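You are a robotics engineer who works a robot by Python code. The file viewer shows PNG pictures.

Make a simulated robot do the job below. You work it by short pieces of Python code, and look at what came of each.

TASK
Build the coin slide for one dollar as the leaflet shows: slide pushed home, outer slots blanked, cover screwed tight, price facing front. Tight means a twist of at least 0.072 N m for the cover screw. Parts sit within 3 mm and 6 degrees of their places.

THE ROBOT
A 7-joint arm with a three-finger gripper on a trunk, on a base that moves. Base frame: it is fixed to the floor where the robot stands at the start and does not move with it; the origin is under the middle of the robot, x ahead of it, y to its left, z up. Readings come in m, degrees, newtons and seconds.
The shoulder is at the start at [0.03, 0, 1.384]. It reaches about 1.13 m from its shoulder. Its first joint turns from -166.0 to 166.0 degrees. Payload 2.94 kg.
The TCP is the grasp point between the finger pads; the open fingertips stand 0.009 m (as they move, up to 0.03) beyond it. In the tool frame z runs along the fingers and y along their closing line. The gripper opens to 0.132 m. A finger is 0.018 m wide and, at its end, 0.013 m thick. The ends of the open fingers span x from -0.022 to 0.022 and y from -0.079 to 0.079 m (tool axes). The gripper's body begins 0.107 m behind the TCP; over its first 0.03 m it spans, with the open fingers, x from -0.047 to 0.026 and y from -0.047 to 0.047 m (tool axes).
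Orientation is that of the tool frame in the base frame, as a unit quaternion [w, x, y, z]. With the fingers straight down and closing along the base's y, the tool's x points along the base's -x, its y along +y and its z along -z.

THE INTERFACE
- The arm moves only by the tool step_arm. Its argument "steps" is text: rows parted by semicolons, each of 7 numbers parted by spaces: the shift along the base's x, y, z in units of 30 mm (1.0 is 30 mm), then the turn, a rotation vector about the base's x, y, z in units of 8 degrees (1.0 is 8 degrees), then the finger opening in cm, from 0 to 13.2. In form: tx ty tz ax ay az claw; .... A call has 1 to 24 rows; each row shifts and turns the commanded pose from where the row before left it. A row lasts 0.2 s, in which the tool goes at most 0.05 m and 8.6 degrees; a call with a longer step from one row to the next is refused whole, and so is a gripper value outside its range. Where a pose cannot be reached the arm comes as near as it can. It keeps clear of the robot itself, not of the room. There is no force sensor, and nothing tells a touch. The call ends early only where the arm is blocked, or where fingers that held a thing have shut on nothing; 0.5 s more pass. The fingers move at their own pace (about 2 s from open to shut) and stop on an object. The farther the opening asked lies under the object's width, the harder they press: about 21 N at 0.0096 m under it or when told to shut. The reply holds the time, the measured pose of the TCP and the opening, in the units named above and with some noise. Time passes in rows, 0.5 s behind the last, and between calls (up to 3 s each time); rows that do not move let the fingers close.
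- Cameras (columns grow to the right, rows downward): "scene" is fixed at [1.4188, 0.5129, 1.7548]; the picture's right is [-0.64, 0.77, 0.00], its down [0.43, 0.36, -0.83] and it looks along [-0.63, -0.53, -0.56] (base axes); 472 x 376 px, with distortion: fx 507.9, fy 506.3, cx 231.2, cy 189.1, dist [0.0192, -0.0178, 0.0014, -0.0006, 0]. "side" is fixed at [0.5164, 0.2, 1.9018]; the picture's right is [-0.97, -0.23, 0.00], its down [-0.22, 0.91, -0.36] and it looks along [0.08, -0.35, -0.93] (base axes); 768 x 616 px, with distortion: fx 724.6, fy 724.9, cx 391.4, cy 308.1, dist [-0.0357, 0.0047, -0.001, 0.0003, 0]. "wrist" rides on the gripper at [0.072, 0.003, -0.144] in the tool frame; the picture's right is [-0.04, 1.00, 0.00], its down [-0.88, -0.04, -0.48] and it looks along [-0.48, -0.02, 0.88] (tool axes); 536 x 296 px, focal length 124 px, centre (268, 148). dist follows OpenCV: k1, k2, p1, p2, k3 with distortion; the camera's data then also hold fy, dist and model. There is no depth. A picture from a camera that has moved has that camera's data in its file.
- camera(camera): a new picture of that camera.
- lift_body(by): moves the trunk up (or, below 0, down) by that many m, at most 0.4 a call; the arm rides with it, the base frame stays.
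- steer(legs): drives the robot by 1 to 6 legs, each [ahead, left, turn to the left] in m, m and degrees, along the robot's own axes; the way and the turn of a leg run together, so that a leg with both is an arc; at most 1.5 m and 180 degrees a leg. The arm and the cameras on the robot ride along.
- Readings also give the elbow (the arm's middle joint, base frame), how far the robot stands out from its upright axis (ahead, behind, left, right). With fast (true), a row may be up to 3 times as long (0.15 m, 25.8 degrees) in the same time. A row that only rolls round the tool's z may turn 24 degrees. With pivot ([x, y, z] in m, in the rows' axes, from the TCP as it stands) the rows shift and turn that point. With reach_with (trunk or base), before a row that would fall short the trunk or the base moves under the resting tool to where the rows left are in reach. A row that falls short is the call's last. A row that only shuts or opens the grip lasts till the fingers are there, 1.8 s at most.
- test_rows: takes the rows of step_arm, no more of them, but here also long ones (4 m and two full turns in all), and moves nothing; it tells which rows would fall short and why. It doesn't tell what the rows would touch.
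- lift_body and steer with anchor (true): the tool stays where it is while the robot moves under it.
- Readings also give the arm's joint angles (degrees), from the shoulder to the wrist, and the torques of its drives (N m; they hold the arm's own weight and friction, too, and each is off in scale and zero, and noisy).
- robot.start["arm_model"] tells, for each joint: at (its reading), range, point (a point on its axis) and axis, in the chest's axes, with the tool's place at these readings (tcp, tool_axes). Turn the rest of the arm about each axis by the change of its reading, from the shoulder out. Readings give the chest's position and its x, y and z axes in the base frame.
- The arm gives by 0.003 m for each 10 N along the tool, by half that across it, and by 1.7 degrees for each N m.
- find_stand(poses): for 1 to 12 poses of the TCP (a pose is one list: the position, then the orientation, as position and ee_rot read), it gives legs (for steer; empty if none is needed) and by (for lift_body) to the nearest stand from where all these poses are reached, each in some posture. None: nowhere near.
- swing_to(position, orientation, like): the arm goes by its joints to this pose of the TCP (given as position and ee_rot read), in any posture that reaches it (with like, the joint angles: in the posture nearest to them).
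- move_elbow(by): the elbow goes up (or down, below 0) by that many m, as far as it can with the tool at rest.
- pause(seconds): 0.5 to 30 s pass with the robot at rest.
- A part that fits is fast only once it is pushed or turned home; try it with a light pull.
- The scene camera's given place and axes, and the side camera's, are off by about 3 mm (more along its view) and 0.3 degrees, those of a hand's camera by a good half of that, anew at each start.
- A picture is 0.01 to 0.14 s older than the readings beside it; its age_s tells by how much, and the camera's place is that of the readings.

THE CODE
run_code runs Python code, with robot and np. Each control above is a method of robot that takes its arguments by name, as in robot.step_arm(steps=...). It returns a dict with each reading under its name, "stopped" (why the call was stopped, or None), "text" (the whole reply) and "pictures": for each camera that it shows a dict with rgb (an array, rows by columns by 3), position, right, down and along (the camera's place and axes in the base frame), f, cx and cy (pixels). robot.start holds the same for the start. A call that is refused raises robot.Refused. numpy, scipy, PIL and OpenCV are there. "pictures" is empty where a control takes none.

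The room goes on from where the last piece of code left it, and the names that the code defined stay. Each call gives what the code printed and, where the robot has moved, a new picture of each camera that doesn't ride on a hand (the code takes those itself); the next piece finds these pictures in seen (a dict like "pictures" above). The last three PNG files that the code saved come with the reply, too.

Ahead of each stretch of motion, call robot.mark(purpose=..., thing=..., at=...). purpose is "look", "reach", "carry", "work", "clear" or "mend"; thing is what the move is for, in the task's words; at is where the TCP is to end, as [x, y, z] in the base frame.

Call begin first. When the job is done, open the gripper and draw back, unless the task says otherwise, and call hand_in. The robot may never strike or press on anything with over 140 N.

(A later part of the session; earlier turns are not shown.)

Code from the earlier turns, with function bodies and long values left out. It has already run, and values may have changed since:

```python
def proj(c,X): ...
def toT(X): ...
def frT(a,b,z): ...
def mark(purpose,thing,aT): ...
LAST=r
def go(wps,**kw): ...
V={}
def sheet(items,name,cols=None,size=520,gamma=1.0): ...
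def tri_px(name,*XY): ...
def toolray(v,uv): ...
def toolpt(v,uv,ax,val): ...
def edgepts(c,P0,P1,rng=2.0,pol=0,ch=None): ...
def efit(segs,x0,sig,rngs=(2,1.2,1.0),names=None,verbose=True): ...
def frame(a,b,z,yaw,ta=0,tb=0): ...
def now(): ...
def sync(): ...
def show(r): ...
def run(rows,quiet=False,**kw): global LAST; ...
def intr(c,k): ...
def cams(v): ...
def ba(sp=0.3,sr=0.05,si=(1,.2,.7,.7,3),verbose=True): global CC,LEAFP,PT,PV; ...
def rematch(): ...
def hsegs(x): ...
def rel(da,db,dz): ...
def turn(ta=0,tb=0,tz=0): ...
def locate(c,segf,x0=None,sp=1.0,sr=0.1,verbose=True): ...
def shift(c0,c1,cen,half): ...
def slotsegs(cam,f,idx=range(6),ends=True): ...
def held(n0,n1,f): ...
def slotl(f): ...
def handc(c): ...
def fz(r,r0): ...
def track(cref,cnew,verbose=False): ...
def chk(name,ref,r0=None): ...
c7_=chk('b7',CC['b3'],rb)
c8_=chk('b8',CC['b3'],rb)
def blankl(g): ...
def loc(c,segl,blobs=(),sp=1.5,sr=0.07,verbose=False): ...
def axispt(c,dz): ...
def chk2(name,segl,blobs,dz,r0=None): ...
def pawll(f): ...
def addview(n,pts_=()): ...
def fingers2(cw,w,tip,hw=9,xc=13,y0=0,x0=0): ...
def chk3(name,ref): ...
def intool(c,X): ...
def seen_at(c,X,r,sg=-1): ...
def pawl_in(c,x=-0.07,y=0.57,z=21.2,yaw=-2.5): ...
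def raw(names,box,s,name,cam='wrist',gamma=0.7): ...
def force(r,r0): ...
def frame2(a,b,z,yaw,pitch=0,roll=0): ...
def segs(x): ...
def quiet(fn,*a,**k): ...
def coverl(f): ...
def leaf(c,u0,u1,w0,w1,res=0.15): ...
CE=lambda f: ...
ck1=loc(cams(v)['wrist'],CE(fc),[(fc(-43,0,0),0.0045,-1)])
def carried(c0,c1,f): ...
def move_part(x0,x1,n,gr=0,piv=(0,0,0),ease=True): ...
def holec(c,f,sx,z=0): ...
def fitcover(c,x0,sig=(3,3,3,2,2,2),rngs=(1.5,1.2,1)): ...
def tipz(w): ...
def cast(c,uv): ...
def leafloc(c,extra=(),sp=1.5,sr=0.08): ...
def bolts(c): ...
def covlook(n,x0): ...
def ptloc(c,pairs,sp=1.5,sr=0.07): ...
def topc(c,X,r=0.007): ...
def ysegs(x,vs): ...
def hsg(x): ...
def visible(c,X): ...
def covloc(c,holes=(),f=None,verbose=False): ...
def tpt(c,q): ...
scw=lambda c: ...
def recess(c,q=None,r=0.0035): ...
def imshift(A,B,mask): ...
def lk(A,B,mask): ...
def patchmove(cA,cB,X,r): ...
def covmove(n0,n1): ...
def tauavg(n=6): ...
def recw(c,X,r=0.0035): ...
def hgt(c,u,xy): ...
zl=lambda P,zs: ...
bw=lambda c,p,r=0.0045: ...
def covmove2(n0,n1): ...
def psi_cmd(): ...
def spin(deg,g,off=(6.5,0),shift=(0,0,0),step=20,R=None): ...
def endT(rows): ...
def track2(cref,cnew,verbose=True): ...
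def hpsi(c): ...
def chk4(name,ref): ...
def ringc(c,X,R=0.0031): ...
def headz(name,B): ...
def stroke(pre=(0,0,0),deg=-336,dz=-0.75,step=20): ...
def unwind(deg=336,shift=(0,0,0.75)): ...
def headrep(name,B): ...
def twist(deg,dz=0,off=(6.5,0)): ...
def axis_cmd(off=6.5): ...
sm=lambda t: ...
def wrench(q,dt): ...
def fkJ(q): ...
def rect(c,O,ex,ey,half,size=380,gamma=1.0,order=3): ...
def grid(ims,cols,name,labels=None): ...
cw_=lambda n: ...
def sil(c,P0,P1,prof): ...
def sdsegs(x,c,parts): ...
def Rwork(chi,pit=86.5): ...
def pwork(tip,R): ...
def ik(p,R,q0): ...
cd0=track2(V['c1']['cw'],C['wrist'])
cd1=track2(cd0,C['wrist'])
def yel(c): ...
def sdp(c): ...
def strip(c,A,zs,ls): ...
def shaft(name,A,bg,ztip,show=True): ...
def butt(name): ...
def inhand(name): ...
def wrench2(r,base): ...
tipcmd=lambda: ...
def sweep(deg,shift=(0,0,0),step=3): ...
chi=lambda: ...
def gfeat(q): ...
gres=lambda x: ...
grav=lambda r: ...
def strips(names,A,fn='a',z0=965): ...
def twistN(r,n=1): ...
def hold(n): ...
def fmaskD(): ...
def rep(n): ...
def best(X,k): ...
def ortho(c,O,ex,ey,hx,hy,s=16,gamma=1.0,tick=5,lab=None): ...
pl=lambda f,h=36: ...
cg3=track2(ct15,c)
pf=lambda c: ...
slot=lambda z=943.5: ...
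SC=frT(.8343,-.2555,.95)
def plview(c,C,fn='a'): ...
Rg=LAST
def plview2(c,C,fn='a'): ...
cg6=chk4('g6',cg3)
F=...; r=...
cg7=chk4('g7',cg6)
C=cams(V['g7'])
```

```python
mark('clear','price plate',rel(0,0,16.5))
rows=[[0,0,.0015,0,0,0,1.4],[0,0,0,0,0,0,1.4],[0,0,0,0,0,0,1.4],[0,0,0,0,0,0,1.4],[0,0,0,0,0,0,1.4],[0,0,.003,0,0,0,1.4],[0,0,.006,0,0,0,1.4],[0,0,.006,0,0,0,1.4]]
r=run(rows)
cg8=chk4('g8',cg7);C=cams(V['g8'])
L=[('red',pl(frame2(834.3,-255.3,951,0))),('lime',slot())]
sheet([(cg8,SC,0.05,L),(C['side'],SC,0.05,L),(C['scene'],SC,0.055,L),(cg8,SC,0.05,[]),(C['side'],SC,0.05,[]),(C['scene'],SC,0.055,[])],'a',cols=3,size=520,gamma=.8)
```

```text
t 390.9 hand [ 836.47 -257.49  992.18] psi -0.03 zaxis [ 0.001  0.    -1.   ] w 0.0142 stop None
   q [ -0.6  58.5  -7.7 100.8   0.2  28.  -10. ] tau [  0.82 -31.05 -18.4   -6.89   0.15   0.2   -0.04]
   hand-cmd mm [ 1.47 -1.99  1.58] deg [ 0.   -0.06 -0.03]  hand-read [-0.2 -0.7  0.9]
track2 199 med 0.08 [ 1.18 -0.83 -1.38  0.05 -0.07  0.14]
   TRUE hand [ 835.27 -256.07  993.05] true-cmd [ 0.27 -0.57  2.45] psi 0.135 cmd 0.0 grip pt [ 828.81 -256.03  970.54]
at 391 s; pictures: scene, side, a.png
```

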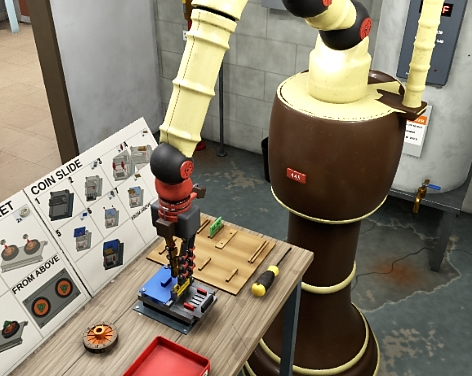

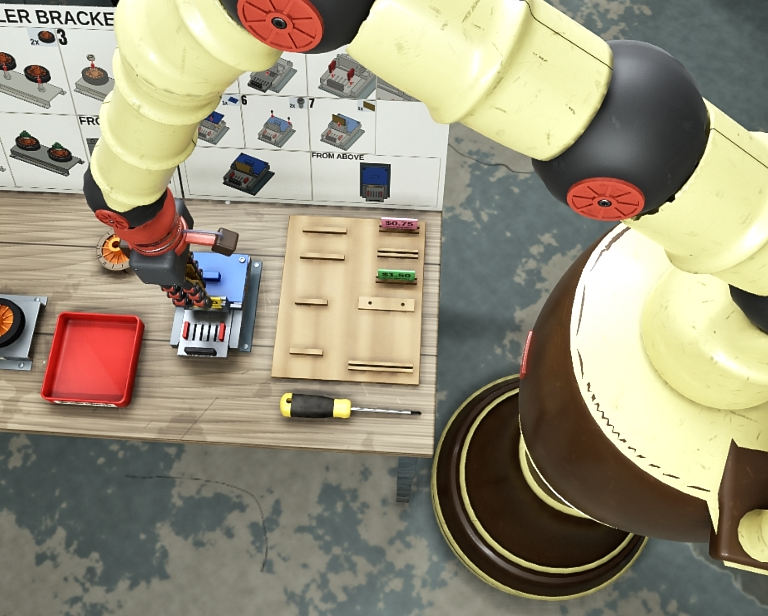

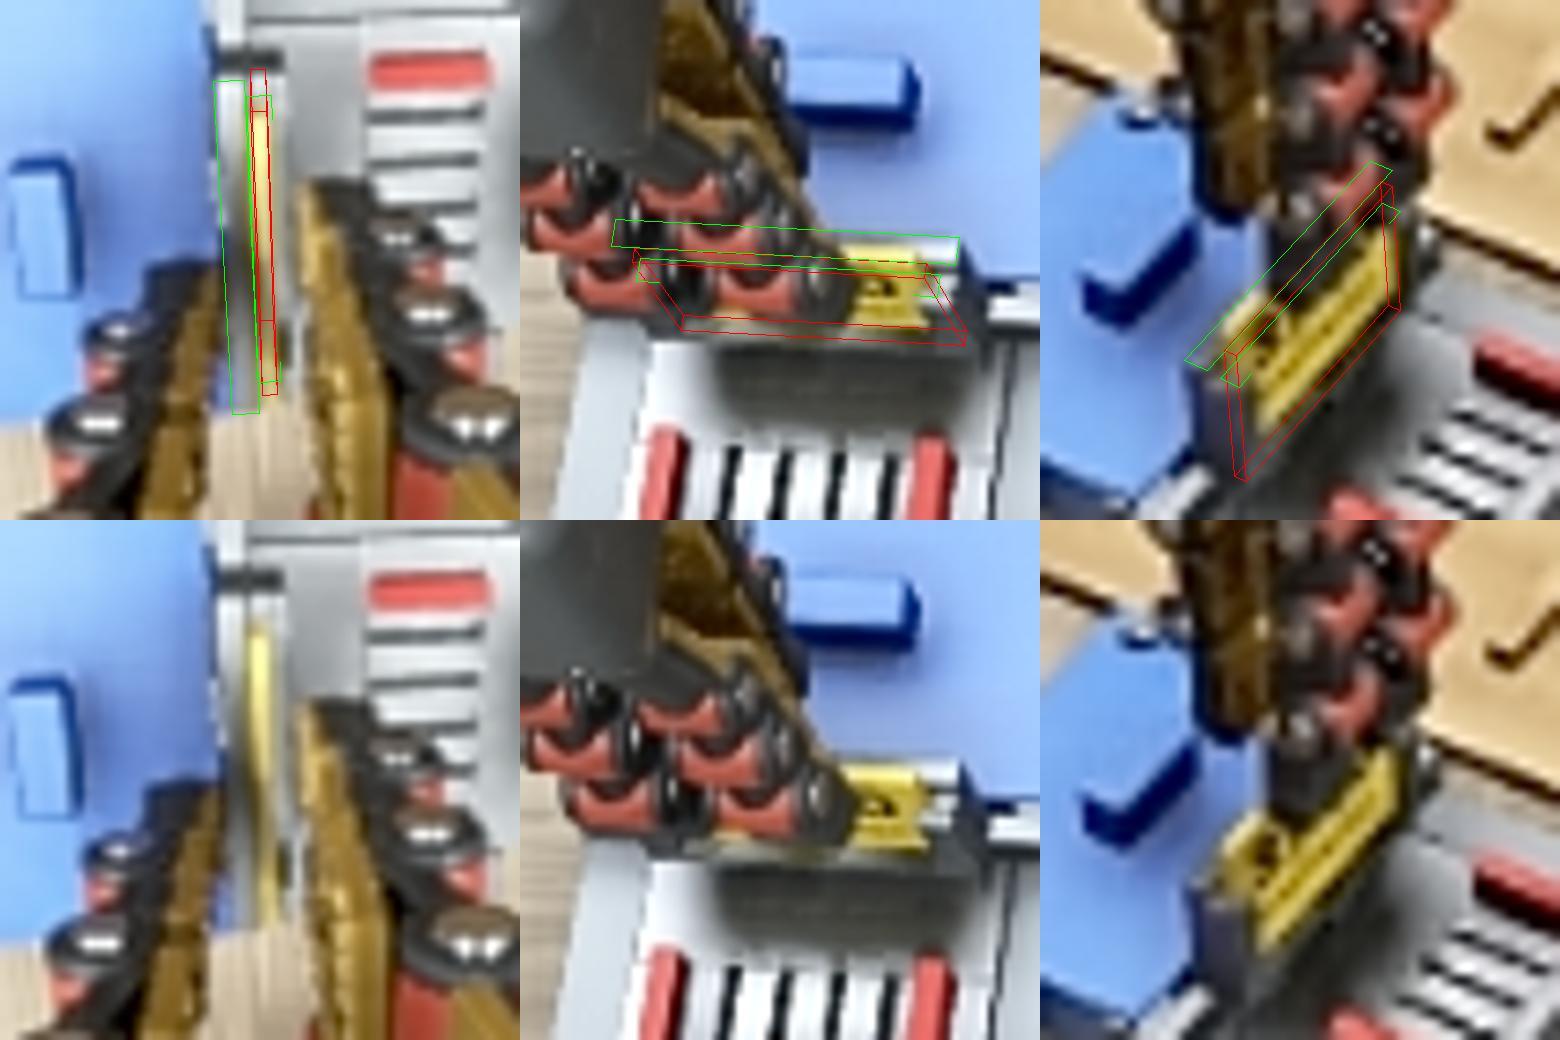

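```python
C7=cams(V['g7']);C8=cams(V['g8'])
print([k for k in V if k.startswith('g')])
C6=cams(V['g6'])
for k in ('g4','g5','g6','g7'): print(k,1000*toT(V[k]['cmd']['p']))
E=frT(.812,-.2555,.940);E2=frT(.84,-.2555,.935)
sheet([(C6['side'],E,0.02,[]),(C7['side'],E,0.02,[]),(C8['side'],E,0.02,[]),(C6['scene'],E2,0.04,[]),(C7['scene'],E2,0.04,[]),(C8['scene'],E2,0.04,[])],'a',cols=3,size=520,gamma=.8)
```

```text
['g0', 'g1', 'g2', 'g3', 'g4', 'g5', 'g6', 'g7', 'g8']
g4 [ 834.5 -256.8  999.5]
g5 [ 834.3 -255.5  998.7]
g6 [ 835.  -255.5  993.6]
g7 [ 835.  -255.5  974.1]
at 391 s; pictures: a.png
```

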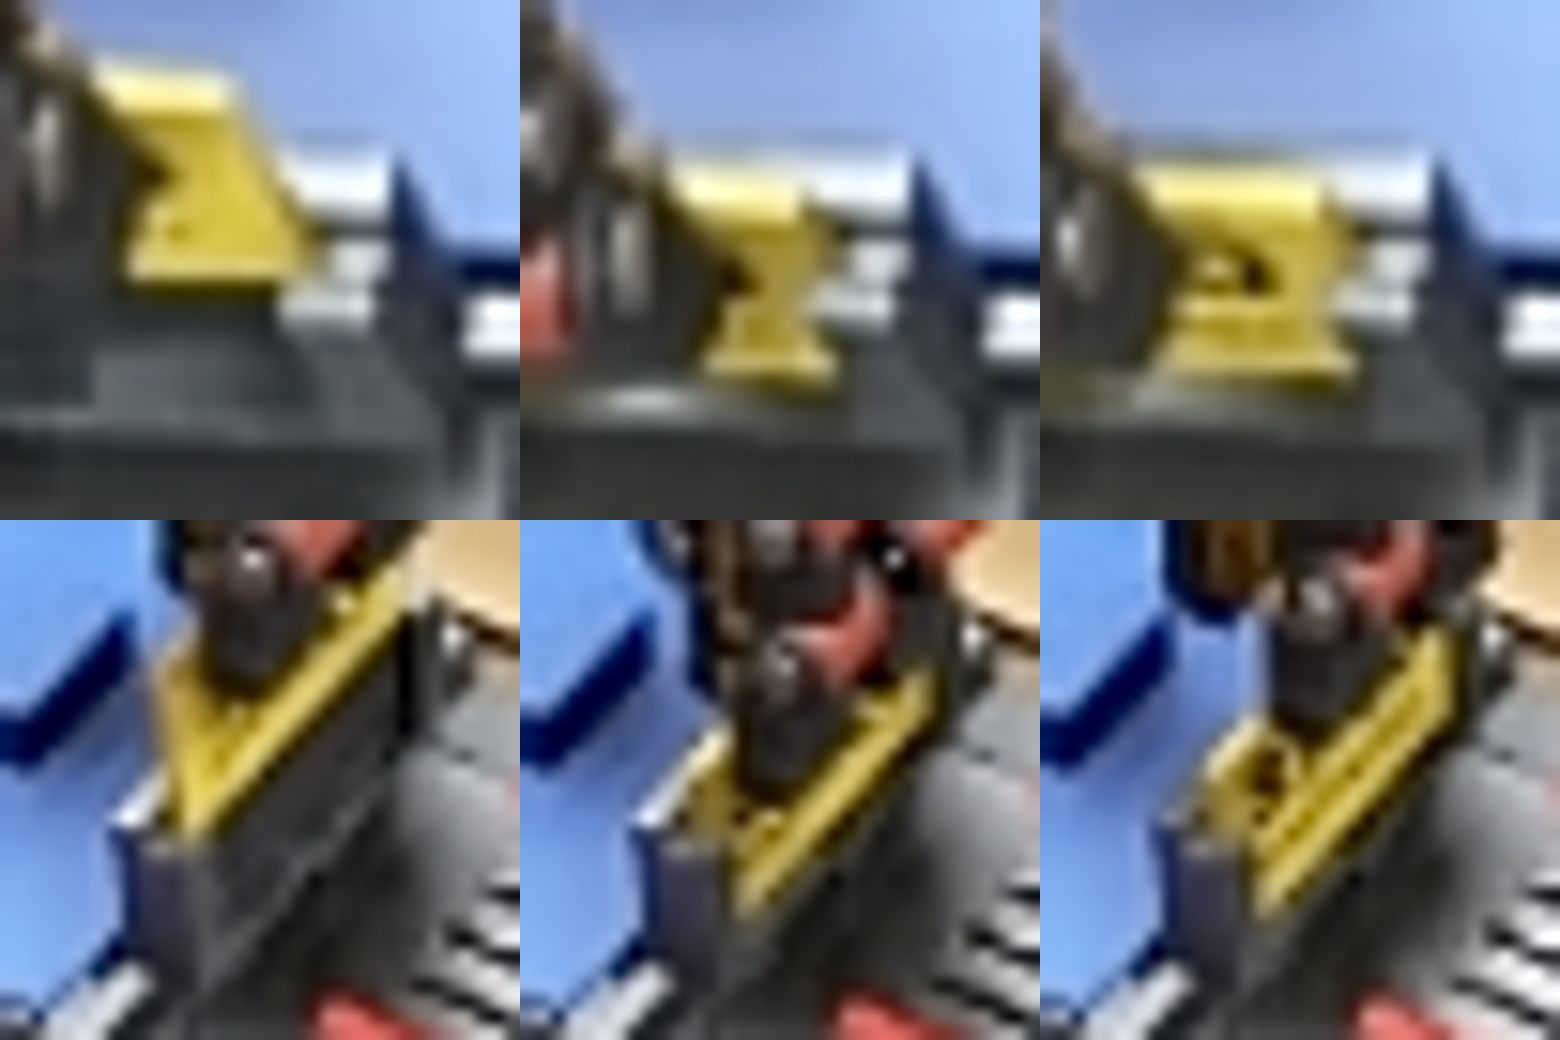

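```python
L=[('red',pl(frame2(834.3,-255.3,958,0)))]
E3=frT(.835,-.256,.965)
sheet([(C8['scene'],E2,0.045,L),(C8['scene'],E3,0.035,[]),(cg8,E3,0.035,[]),(C8['side'],E,0.02,L),(C6['scene'],E2,0.045,[('red',pl(frame2(834.3,-255.3,951,0)))]),(cg8,frT(.807,-.2555,.95),0.016,L)],'a',cols=3,size=520,gamma=.7)
```

```text
at 391 s; pictures: a.png
```

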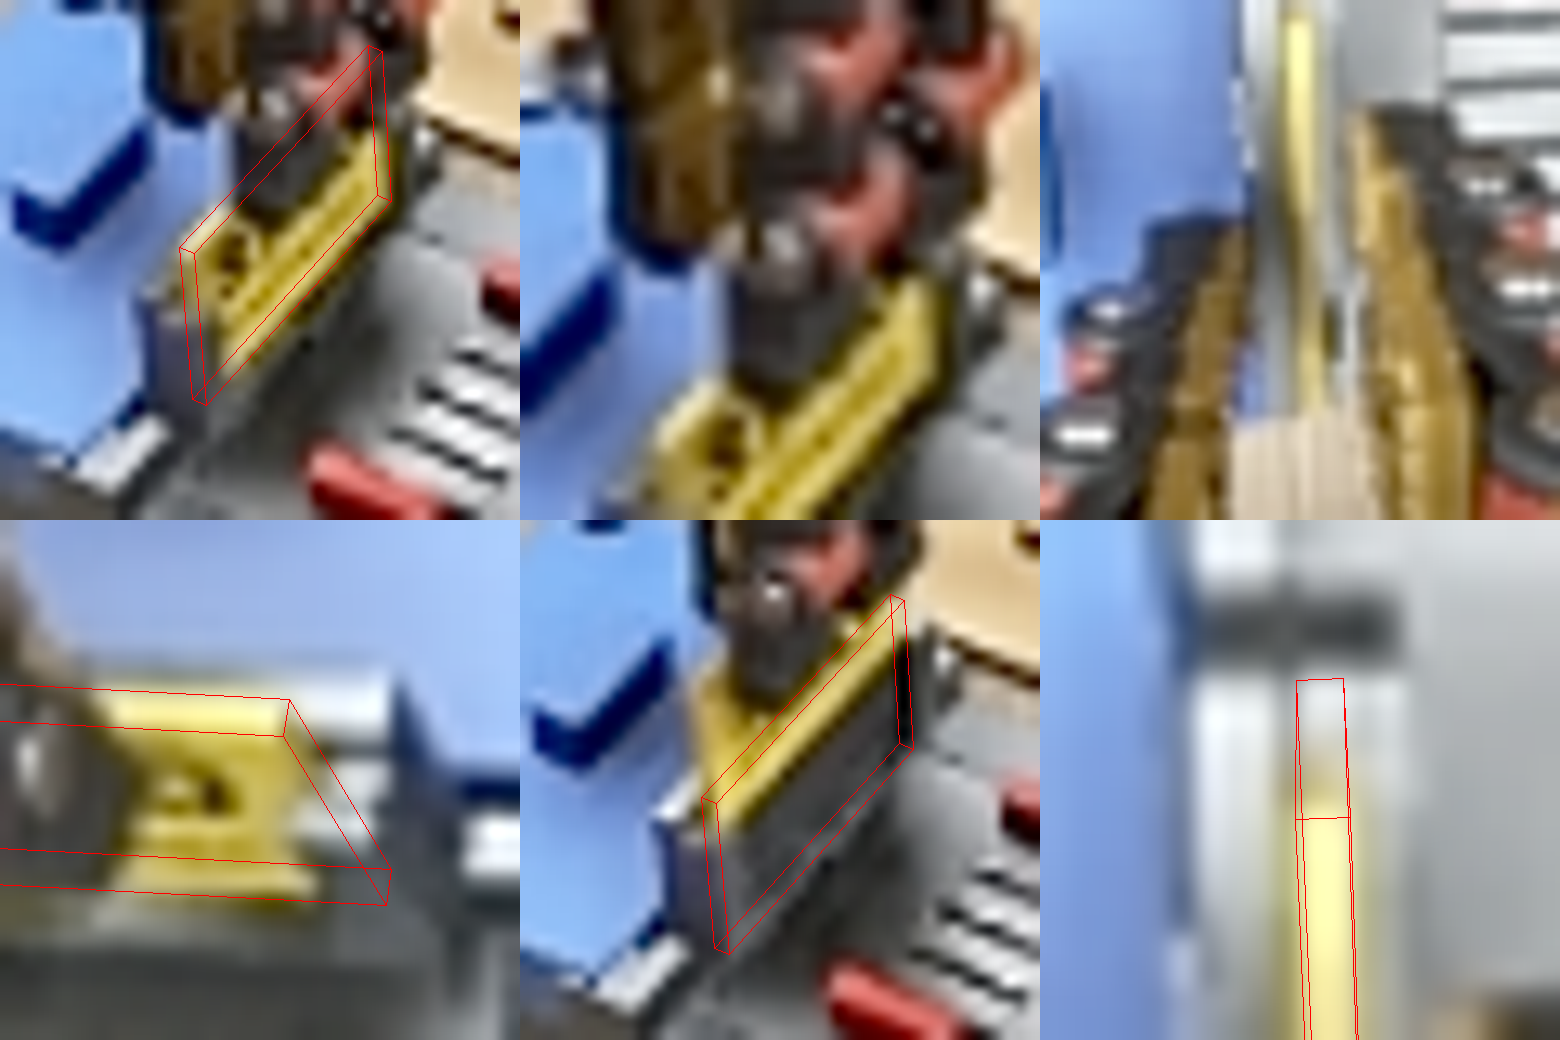

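```python
mark('work','price plate',(.8345,-.2508,.9745))
go([((.8345,-.2508,.9875),None,0,0.0015)],quiet=True)
Rp=LAST
r=go([((.8345,-.2508,.9760),None,0,0.002)])
cg9=chk4('g9',cg8);C=cams(V['g9'])
print('F',wrench(r['joint angles'] if 'joint angles' in r else r['joints'],np.array(r['joint torques'])-np.array(Rp['joint torques'])))
zt=axispt(cg9,0)[2]-25.3;print('tip',zt)
L=[('red',pl(frame2(834.3,-255.3,zt,0)))]
sheet([(C['scene'],E2,0.045,L),(C['side'],E,0.02,L),(cg9,frT(.807,-.2555,.95),0.016,L),(C['scene'],E2,0.045,[]),(C['side'],E,0.02,[]),(cg9,SC,0.05,[])],'a',cols=3,size=520,gamma=.7)
```

```text
t 394.1 hand [ 835.45 -251.21  982.59] psi -0.05 zaxis [-0.0017 -0.0021 -1.    ] w 0.0 stop None
   q [ -1.1  59.5  -7.2 100.2  -0.1  27.4  -9.1] tau [ -0.51 -27.22 -15.89  -6.3    0.3   -0.58  -0.03]
   hand-cmd mm [ 0.95 -0.41  6.59] deg [-0.12  0.09 -0.05]  hand-read [-0.4  0.2  2.4]
track2 183 med 0.06 [ 0.22 -1.54 -0.36  0.08 -0.09  0.11]
   TRUE hand [ 834.13 -250.7   982.27] true-cmd [-0.37  0.1   6.27] psi 0.083 cmd 0.0 grip pt [ 827.63 -250.7   959.78]
F (array([ 2.4,  0.7, -8.6]), array([-0.1,  0.3, -0.2, -0.2, -0. ,  0. ]))
tip 956.97
at 394 s; pictures: scene, side, a.png
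```

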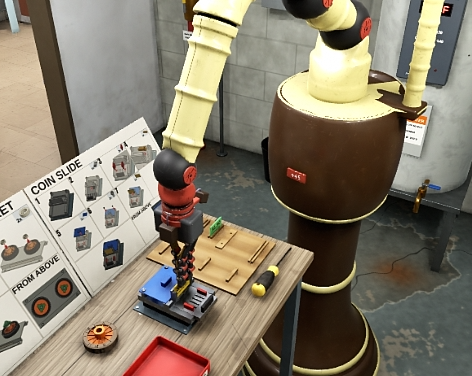

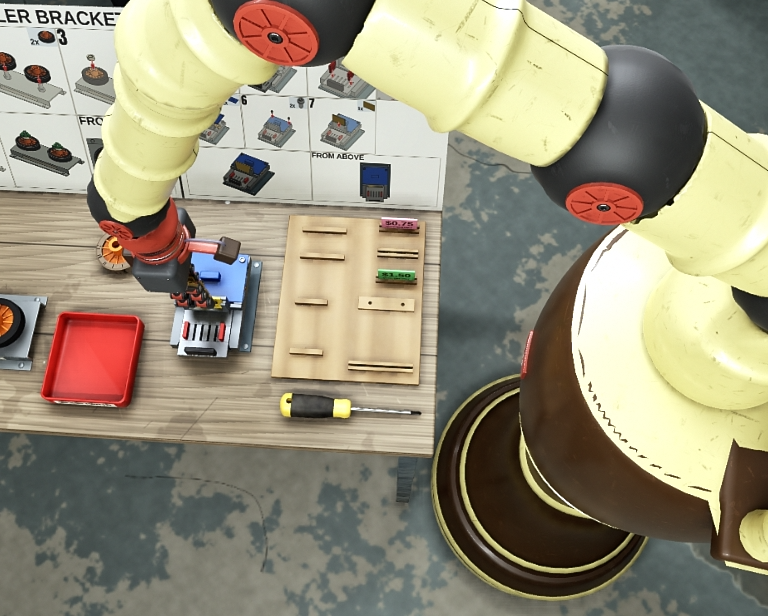

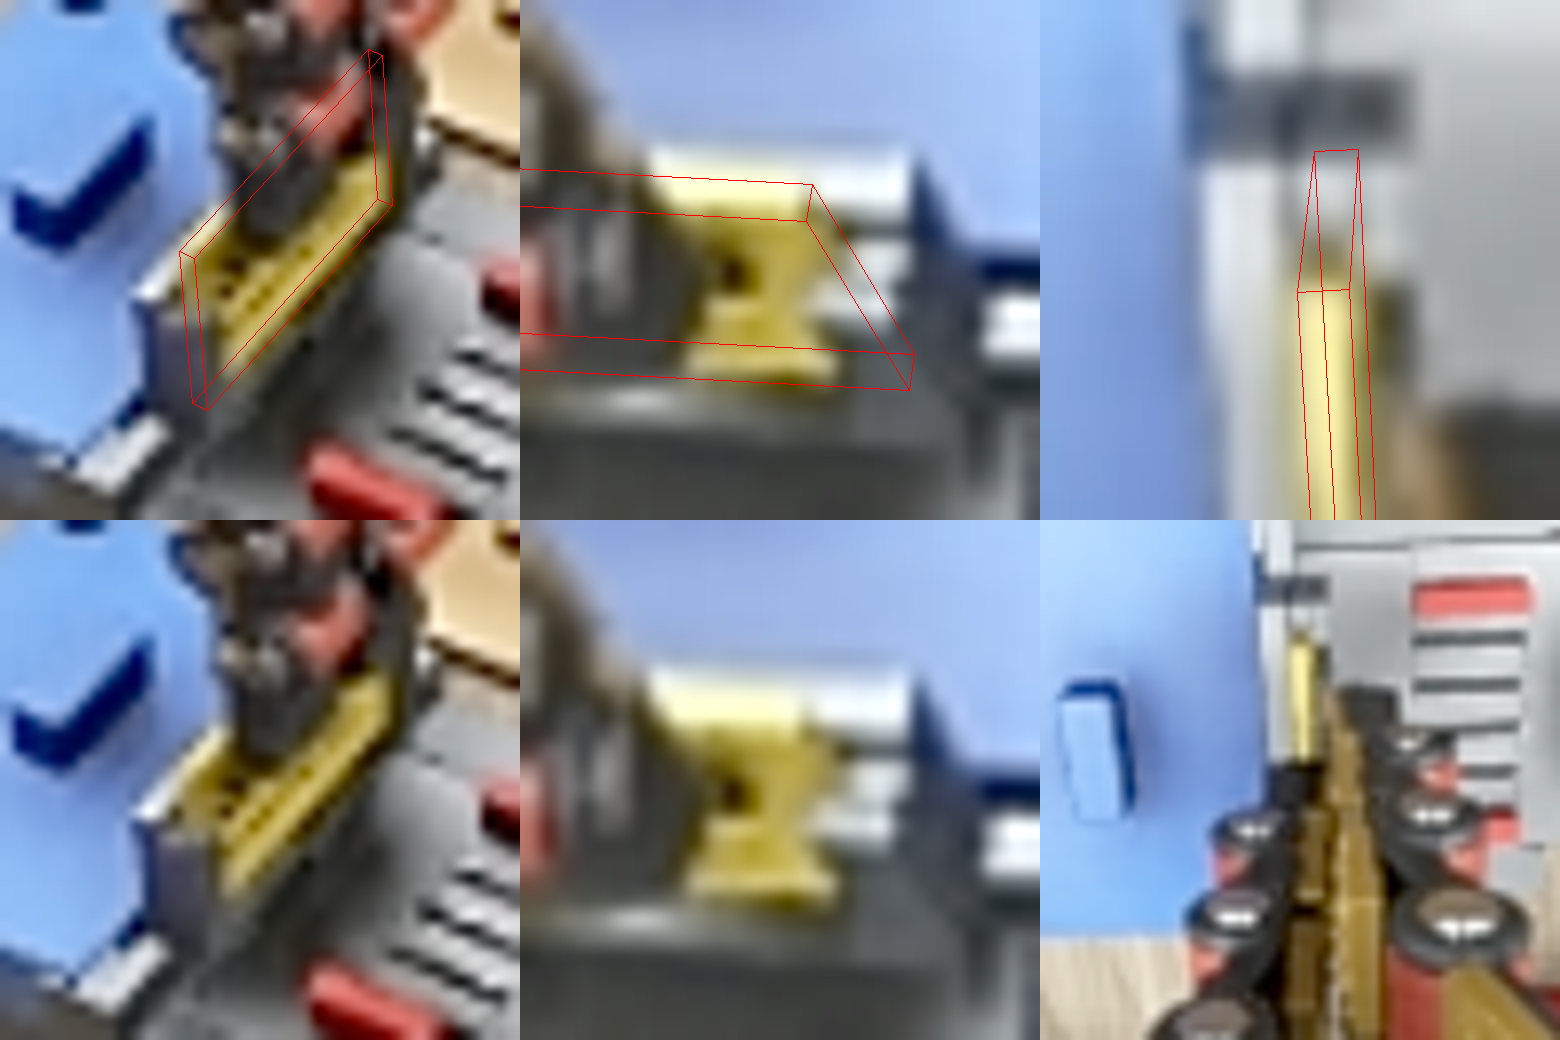

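```python
out=[]
for k,v in V.items():
    try:
        c=v.get('cw') or cams(v)['wrist']
        p=1000*toT(np.array(c['position'] if isinstance(c,dict) else c.p))
        out.append((k,p.round(0),'cw' in v))
    except Exception as e: print(k,e)
for o in out:
    if o[1][1]>-240: print(o)
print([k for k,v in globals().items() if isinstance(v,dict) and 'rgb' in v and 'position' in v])
```

```text
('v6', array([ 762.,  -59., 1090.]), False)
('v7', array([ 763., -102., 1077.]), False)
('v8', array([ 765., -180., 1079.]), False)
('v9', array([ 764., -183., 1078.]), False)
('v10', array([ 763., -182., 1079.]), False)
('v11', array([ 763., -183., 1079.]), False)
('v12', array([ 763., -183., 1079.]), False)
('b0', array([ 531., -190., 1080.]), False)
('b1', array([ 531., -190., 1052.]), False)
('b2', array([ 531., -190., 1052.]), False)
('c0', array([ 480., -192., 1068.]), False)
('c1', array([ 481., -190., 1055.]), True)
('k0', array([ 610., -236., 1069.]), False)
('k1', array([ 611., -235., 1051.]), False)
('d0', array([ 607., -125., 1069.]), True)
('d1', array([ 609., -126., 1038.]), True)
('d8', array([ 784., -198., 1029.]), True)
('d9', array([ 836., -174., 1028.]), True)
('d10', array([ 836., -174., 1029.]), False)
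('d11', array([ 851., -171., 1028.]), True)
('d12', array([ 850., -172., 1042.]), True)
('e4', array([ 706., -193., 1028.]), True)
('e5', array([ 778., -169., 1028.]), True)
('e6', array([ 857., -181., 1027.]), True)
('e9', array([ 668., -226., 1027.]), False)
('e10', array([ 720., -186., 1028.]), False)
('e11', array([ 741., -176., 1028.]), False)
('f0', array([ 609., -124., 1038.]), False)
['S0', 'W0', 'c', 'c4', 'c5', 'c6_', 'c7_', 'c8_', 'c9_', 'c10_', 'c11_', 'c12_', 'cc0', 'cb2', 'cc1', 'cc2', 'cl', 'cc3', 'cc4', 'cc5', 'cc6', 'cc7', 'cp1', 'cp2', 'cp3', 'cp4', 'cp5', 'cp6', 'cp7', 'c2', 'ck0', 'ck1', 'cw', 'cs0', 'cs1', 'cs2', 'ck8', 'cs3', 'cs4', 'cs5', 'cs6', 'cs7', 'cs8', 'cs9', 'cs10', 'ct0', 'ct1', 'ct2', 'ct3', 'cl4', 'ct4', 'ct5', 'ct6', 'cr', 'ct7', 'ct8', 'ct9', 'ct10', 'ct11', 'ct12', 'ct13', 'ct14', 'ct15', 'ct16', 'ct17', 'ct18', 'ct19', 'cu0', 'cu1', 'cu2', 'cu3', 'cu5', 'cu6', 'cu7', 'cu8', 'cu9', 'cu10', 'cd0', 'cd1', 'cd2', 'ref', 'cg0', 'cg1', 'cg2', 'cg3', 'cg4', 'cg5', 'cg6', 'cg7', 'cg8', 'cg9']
at 394 s; pictures: none, as the robot has not moved
```

```python
L=[('red',pl(frame2(834.3,-255.3,957.3,0))),('lime',slot())]
Ec=frT(.834,-.2555,.928)
cs=[V[k].get('cw') or cams(V[k])['wrist'] for k in ('d9','e5','e6')]
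sheet([(c_,Ec,0.045,L) for c_ in cs]+[(c_,Ec,0.045,[]) for c_ in cs],'a',cols=3,size=520,gamma=.6)
cs=[V['d12']['cw'],c7_,c8_]
sheet([(c_,Ec,0.045,L) for c_ in cs]+[(c_,Ec,0.045,[]) for c_ in cs],'b',cols=3,size=520,gamma=.6)
```

```text
at 394 s; pictures: a.png, b.png
```

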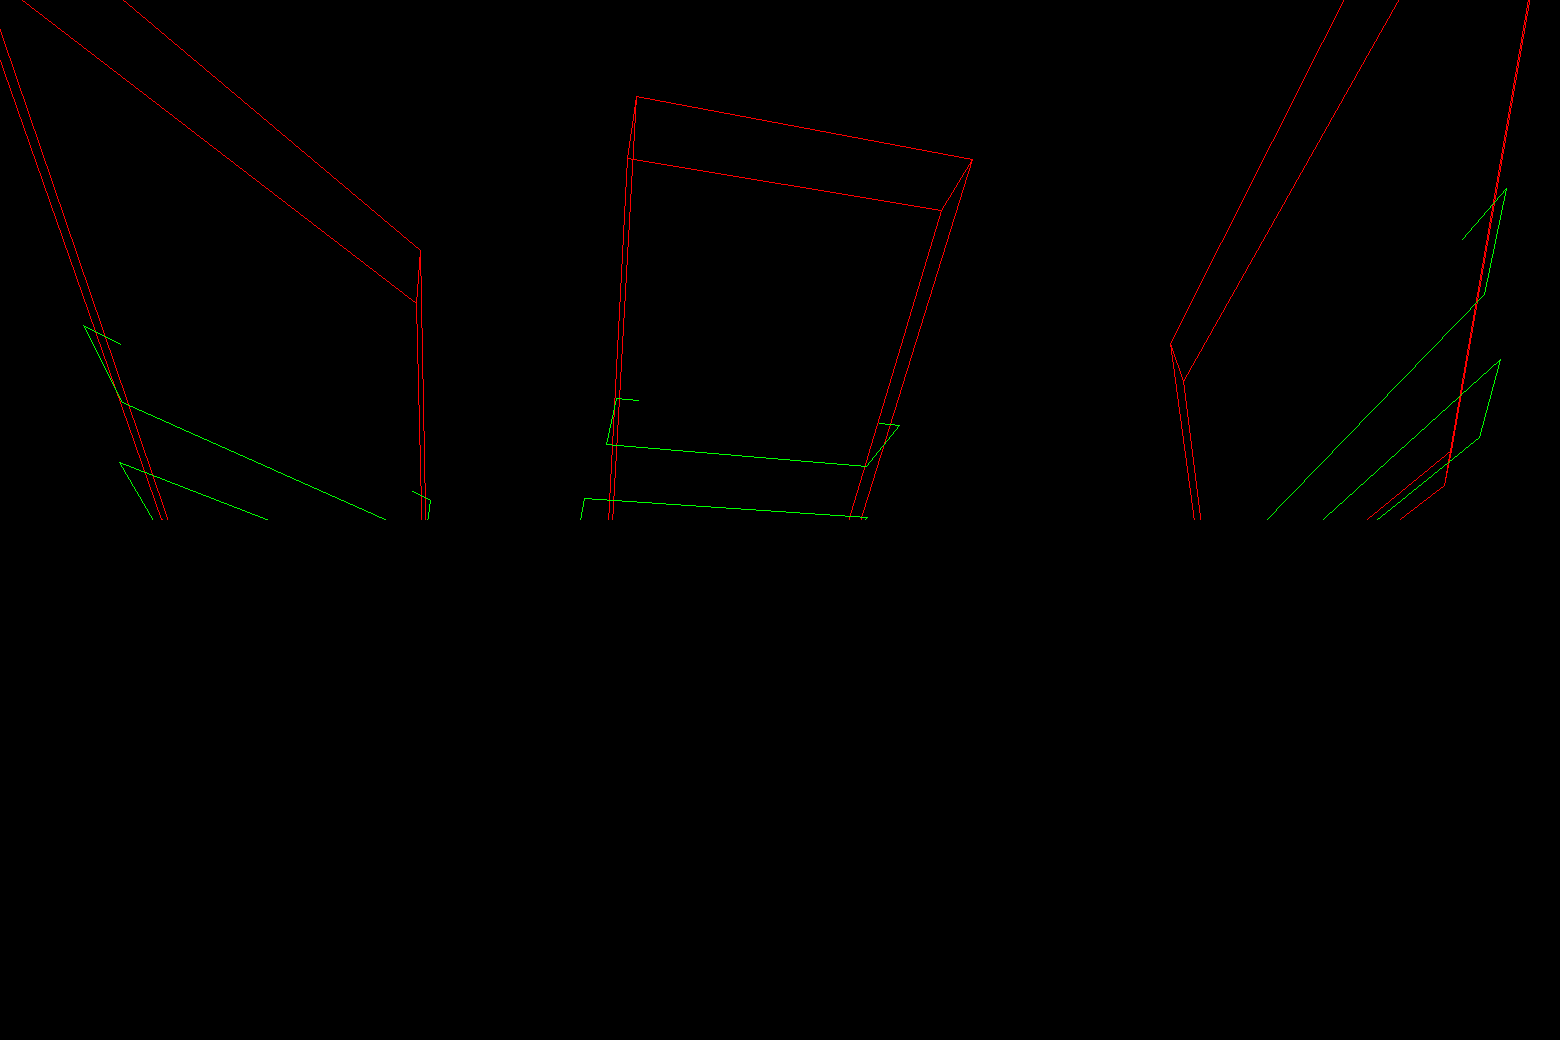

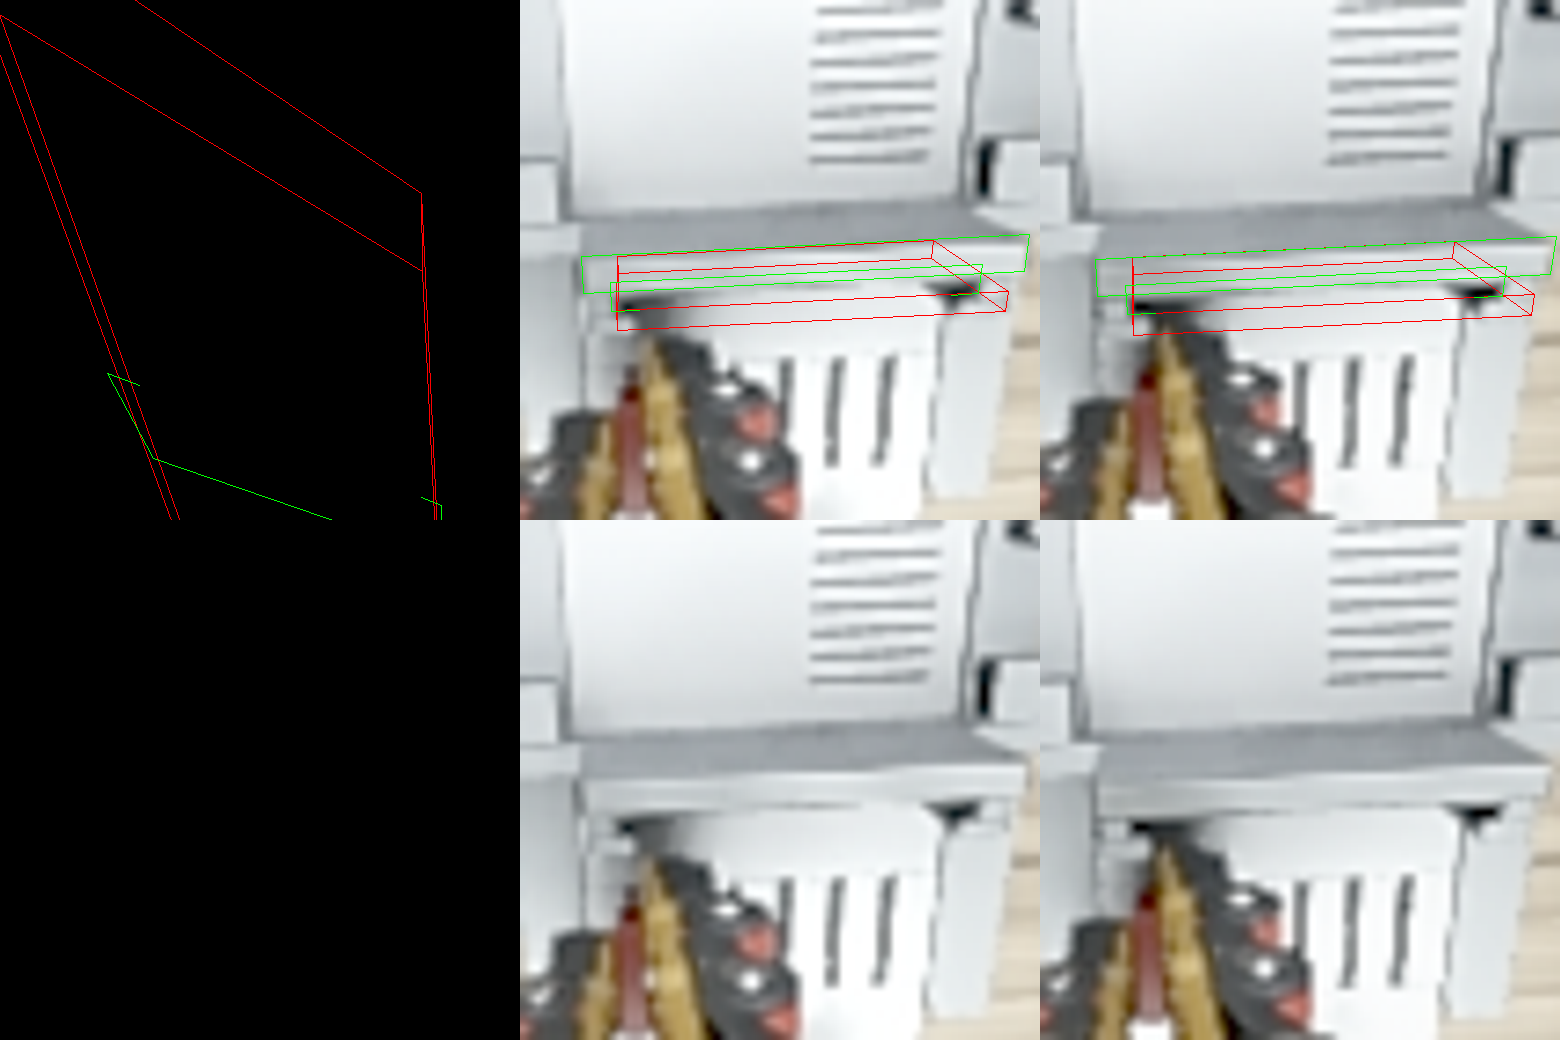

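```python
allc={k:v for k,v in list(globals().items()) if isinstance(v,dict) and 'rgb' in v and 'position' in v}
for k,v in V.items(): allc['V_'+k]=v.get('cw') or cams(v)['wrist']
for k,c_ in allc.items():
    p=1000*toT(np.array(c_['position']));u=np.ravel(proj(c_,Ec))
    d=(Ec-np.array(c_['position']))@np.array(c_['along'])
    if p[1]>-252 and d>0 and 0<u[0]<536 and 0<u[1]<296: print(k,p.round(0),u.round(0),round(d*1000))
```

```text
c [ 762. -249. 1124.] [266. 130.] 207
cc0 [ 483. -192. 1072.] [248. 251.] 294
cb2 [ 530. -190. 1053.] [244. 250.] 256
cc1 [ 481. -190. 1055.] [248. 260.] 280
ck0 [ 610. -236. 1069.] [263. 222.] 227
ck1 [ 611. -235. 1052.] [262. 232.] 212
cd0 [ 607. -125. 1069.] [203. 221.] 234
cd1 [ 609. -126. 1038.] [195. 238.] 206
cg3 [ 762. -252. 1153.] [267. 125.] 232
cg9 [ 762. -249. 1124.] [266. 130.] 207
V_v6 [ 762.  -59. 1090.] [136. 144.] 181
V_v7 [ 763. -102. 1077.] [162. 145.] 171
V_v8 [ 765. -180. 1079.] [217. 142.] 169
V_v9 [ 764. -183. 1078.] [219. 143.] 168
V_v10 [ 763. -182. 1079.] [219. 143.] 170
V_v11 [ 763. -183. 1079.] [219. 143.] 170
V_v12 [ 763. -183. 1079.] [219. 143.] 170
V_b0 [ 531. -190. 1080.] [244. 237.] 278
V_b1 [ 531. -190. 1052.] [244. 251.] 255
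V_b2 [ 531. -190. 1052.] [244. 251.] 254
V_c0 [ 480. -192. 1068.] [248. 253.] 293
V_c1 [ 481. -190. 1055.] [248. 260.] 280
V_k0 [ 610. -236. 1069.] [263. 222.] 227
V_k1 [ 611. -235. 1051.] [262. 232.] 211
V_d0 [ 607. -125. 1069.] [203. 221.] 234
V_d1 [ 609. -126. 1038.] [195. 238.] 206
V_f0 [ 609. -124. 1038.] [195. 237.] 207
V_g3 [ 762. -252. 1153.] [267. 125.] 232
V_g9 [ 762. -249. 1124.] [266. 130.] 207
at 394 s; pictures: none, as the robot has not moved
```

```python
cs=[allc[k] for k in ('V_v6','V_v7','V_v12')]
sheet([(c_,Ec,0.045,L) for c_ in cs]+[(c_,Ec,0.045,[]) for c_ in cs],'a',cols=3,size=520,gamma=.6)
cs=[cd0,cd1,ck1]
sheet([(c_,Ec,0.045,L) for c_ in cs]+[(c_,Ec,0.045,[]) for c_ in cs],'b',cols=3,size=520,gamma=.6)
```

```text
at 394 s; pictures: a.png, b.png
```

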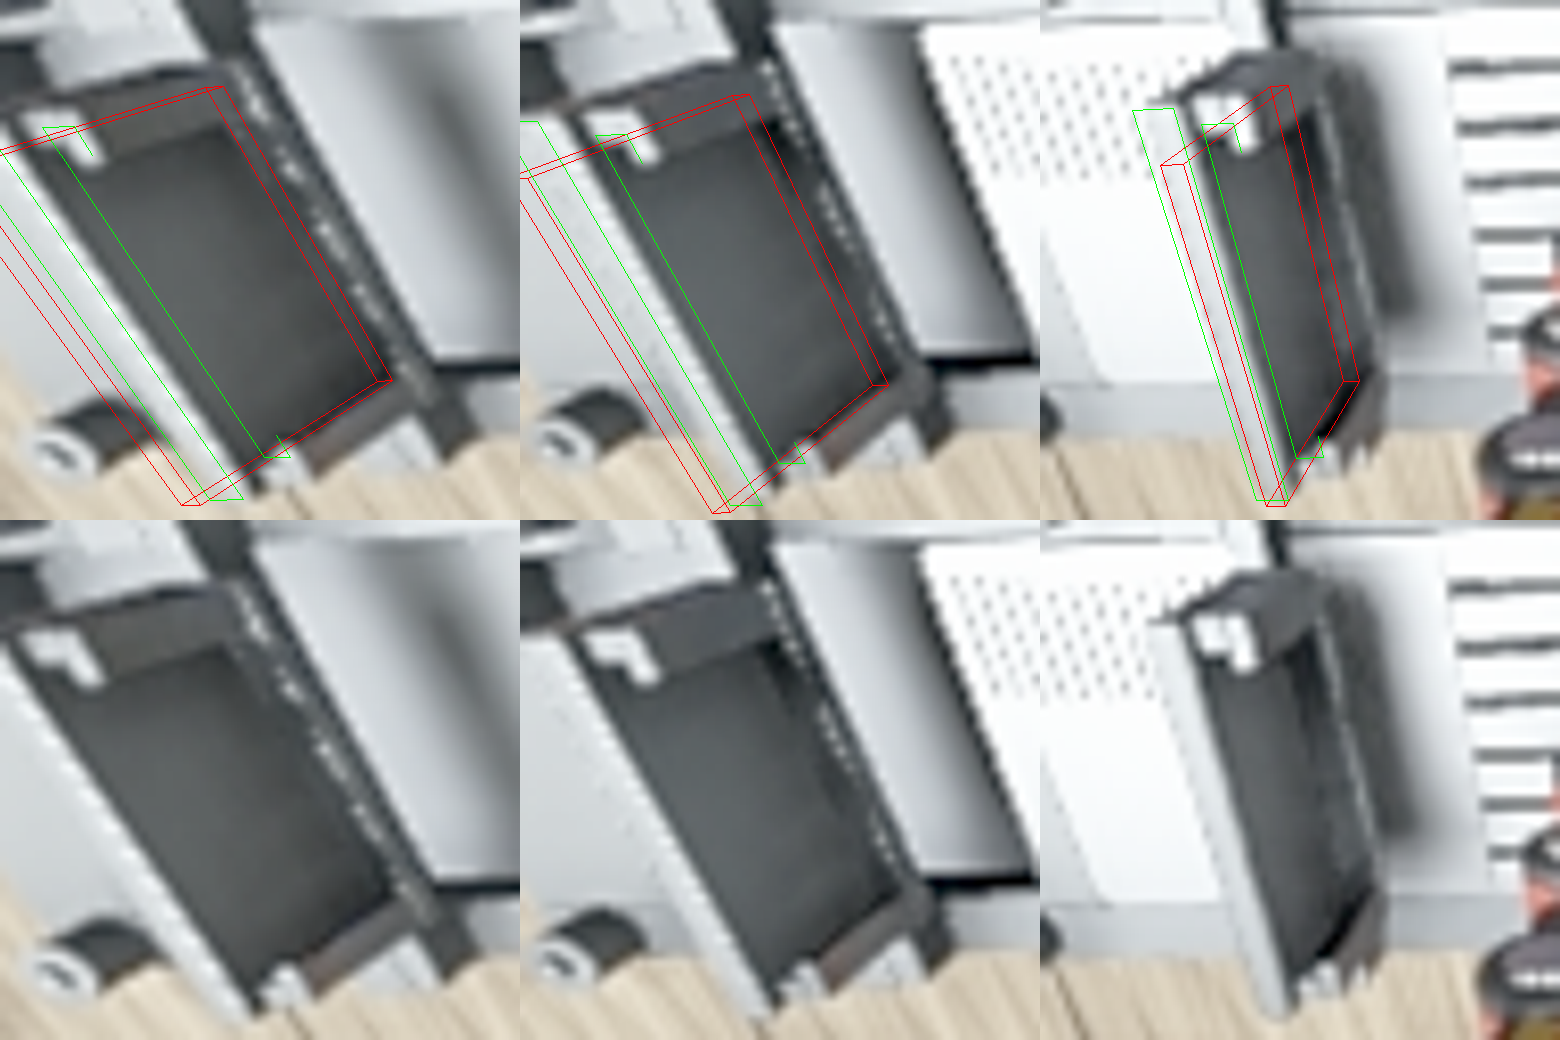

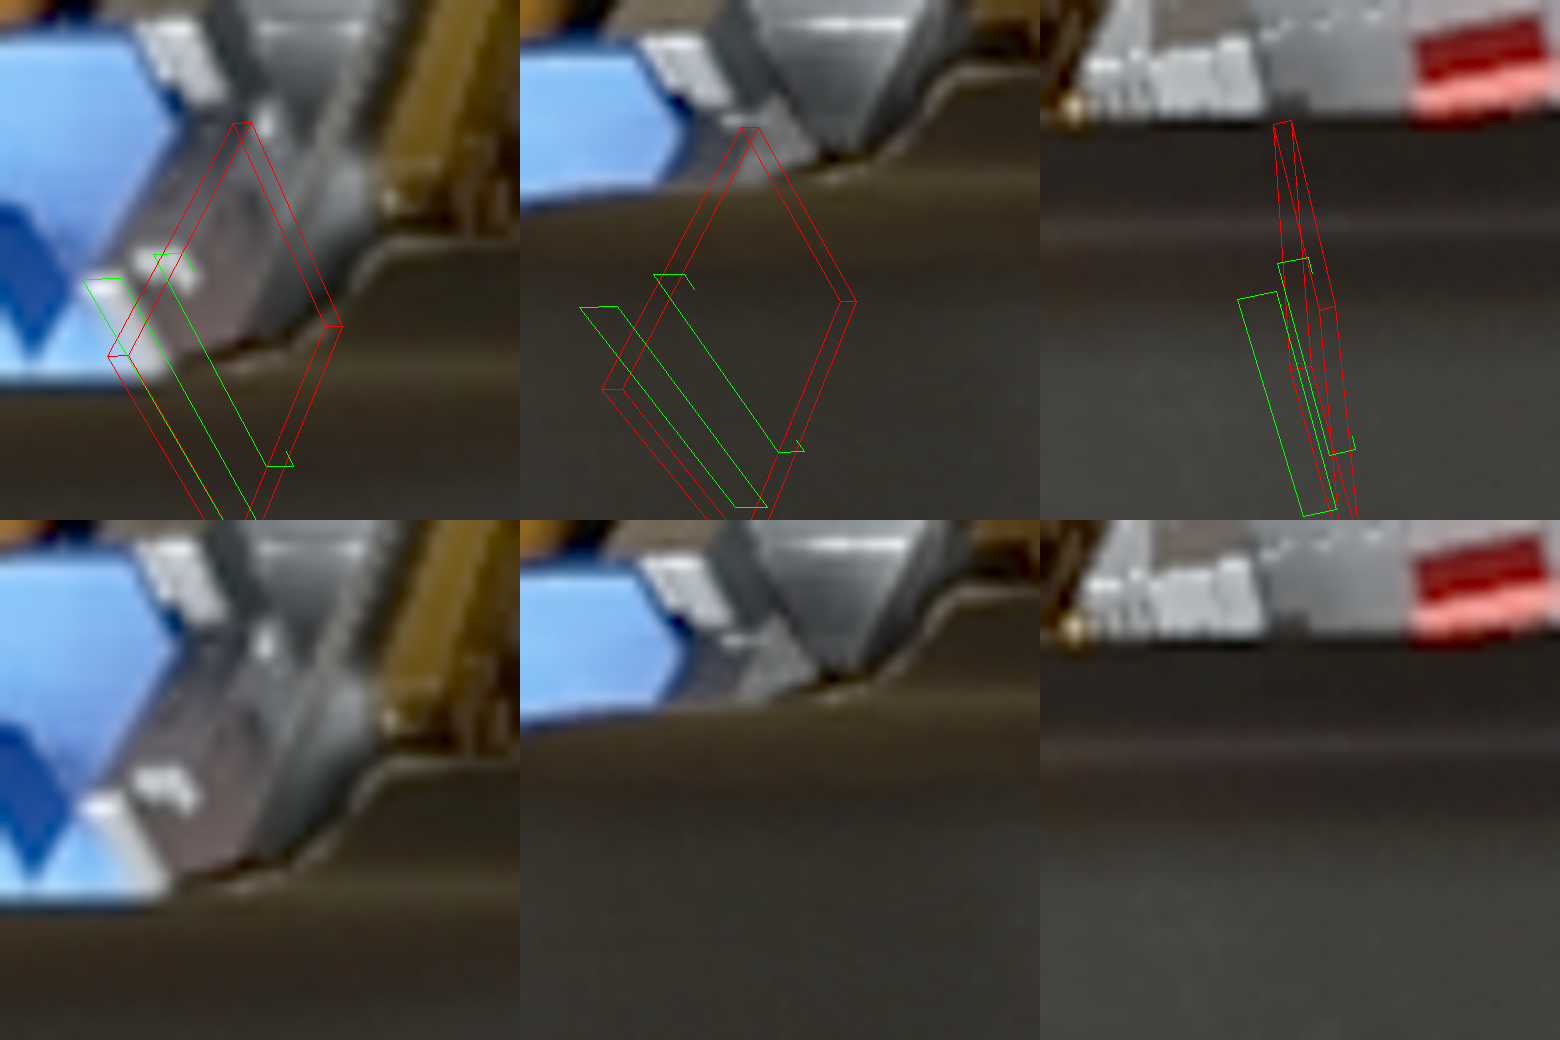

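```python
def guide(zl):
    P=lambda a,b,z:frT(a,b,z)/1000
    o=[]
    for a0,a1,a2 in((802.6,805.15,809.5),(866,863.5,859.1)):
        o.append(np.array([P(a,b,943.5) for a,b in[(a0,-257.5),(a0,-250.4),(a2,-250.4),(a2,-252.9),(a1,-252.9),(a1,-257.5),(a0,-257.5)]]))
        o.append(np.array([P(a2,-250.4,943.5),P(a2,-250.4,zl)]));o.append(np.array([P(a0,-250.4,943.5),P(a0,-250.4,zl)]))
    o.append(np.array([P(802.6,-250.4,zl),P(866,-250.4,zl)]));o.append(np.array([P(802.6,-257.5,zl),P(866,-257.5,zl)]))
    return o
def shifted(c_,d):
    c2_=dict(c_);c2_['position']=np.array(c_['position'])-frT(*d)/1000;return c2_
cs=[shifted(allc['V_v6'],(0,0,-.3)),shifted(allc['V_v7'],(-1,0,-1.5)),shifted(allc['V_v12'],(-1,0.6,-1.5))]
sheet([(c_,Ec,0.045,[('red',guide(921.3)),('lime',slot()[1:])]) for c_ in cs]+[(c_,Ec,0.045,[('cyan',guide(915.5))]) for c_ in cs],'a',cols=3,size=520,gamma=.6)
C0=cams(V['v0']) if 'v0' in V else None
print(list(V)[:6])
Cx=cams(V['g1'])
sheet([(Cx['scene'],Ec,0.045,[('red',guide(921.3))]),(Cx['scene'],Ec,0.045,[('cyan',guide(915.5))]),(Cx['scene'],Ec,0.045,[]),(Cx['side'],Ec,0.045,[('red',guide(921.3))]),(Cx['side'],Ec,0.045,[('cyan',guide(915.5))]),(Cx['side'],Ec,0.045,[])],'b',cols=3,size=520,gamma=.6)
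```

```text
['start', 'v0', 'v1', 'v2', 'v3', 'v4']
at 394 s; pictures: a.png, b.png
```

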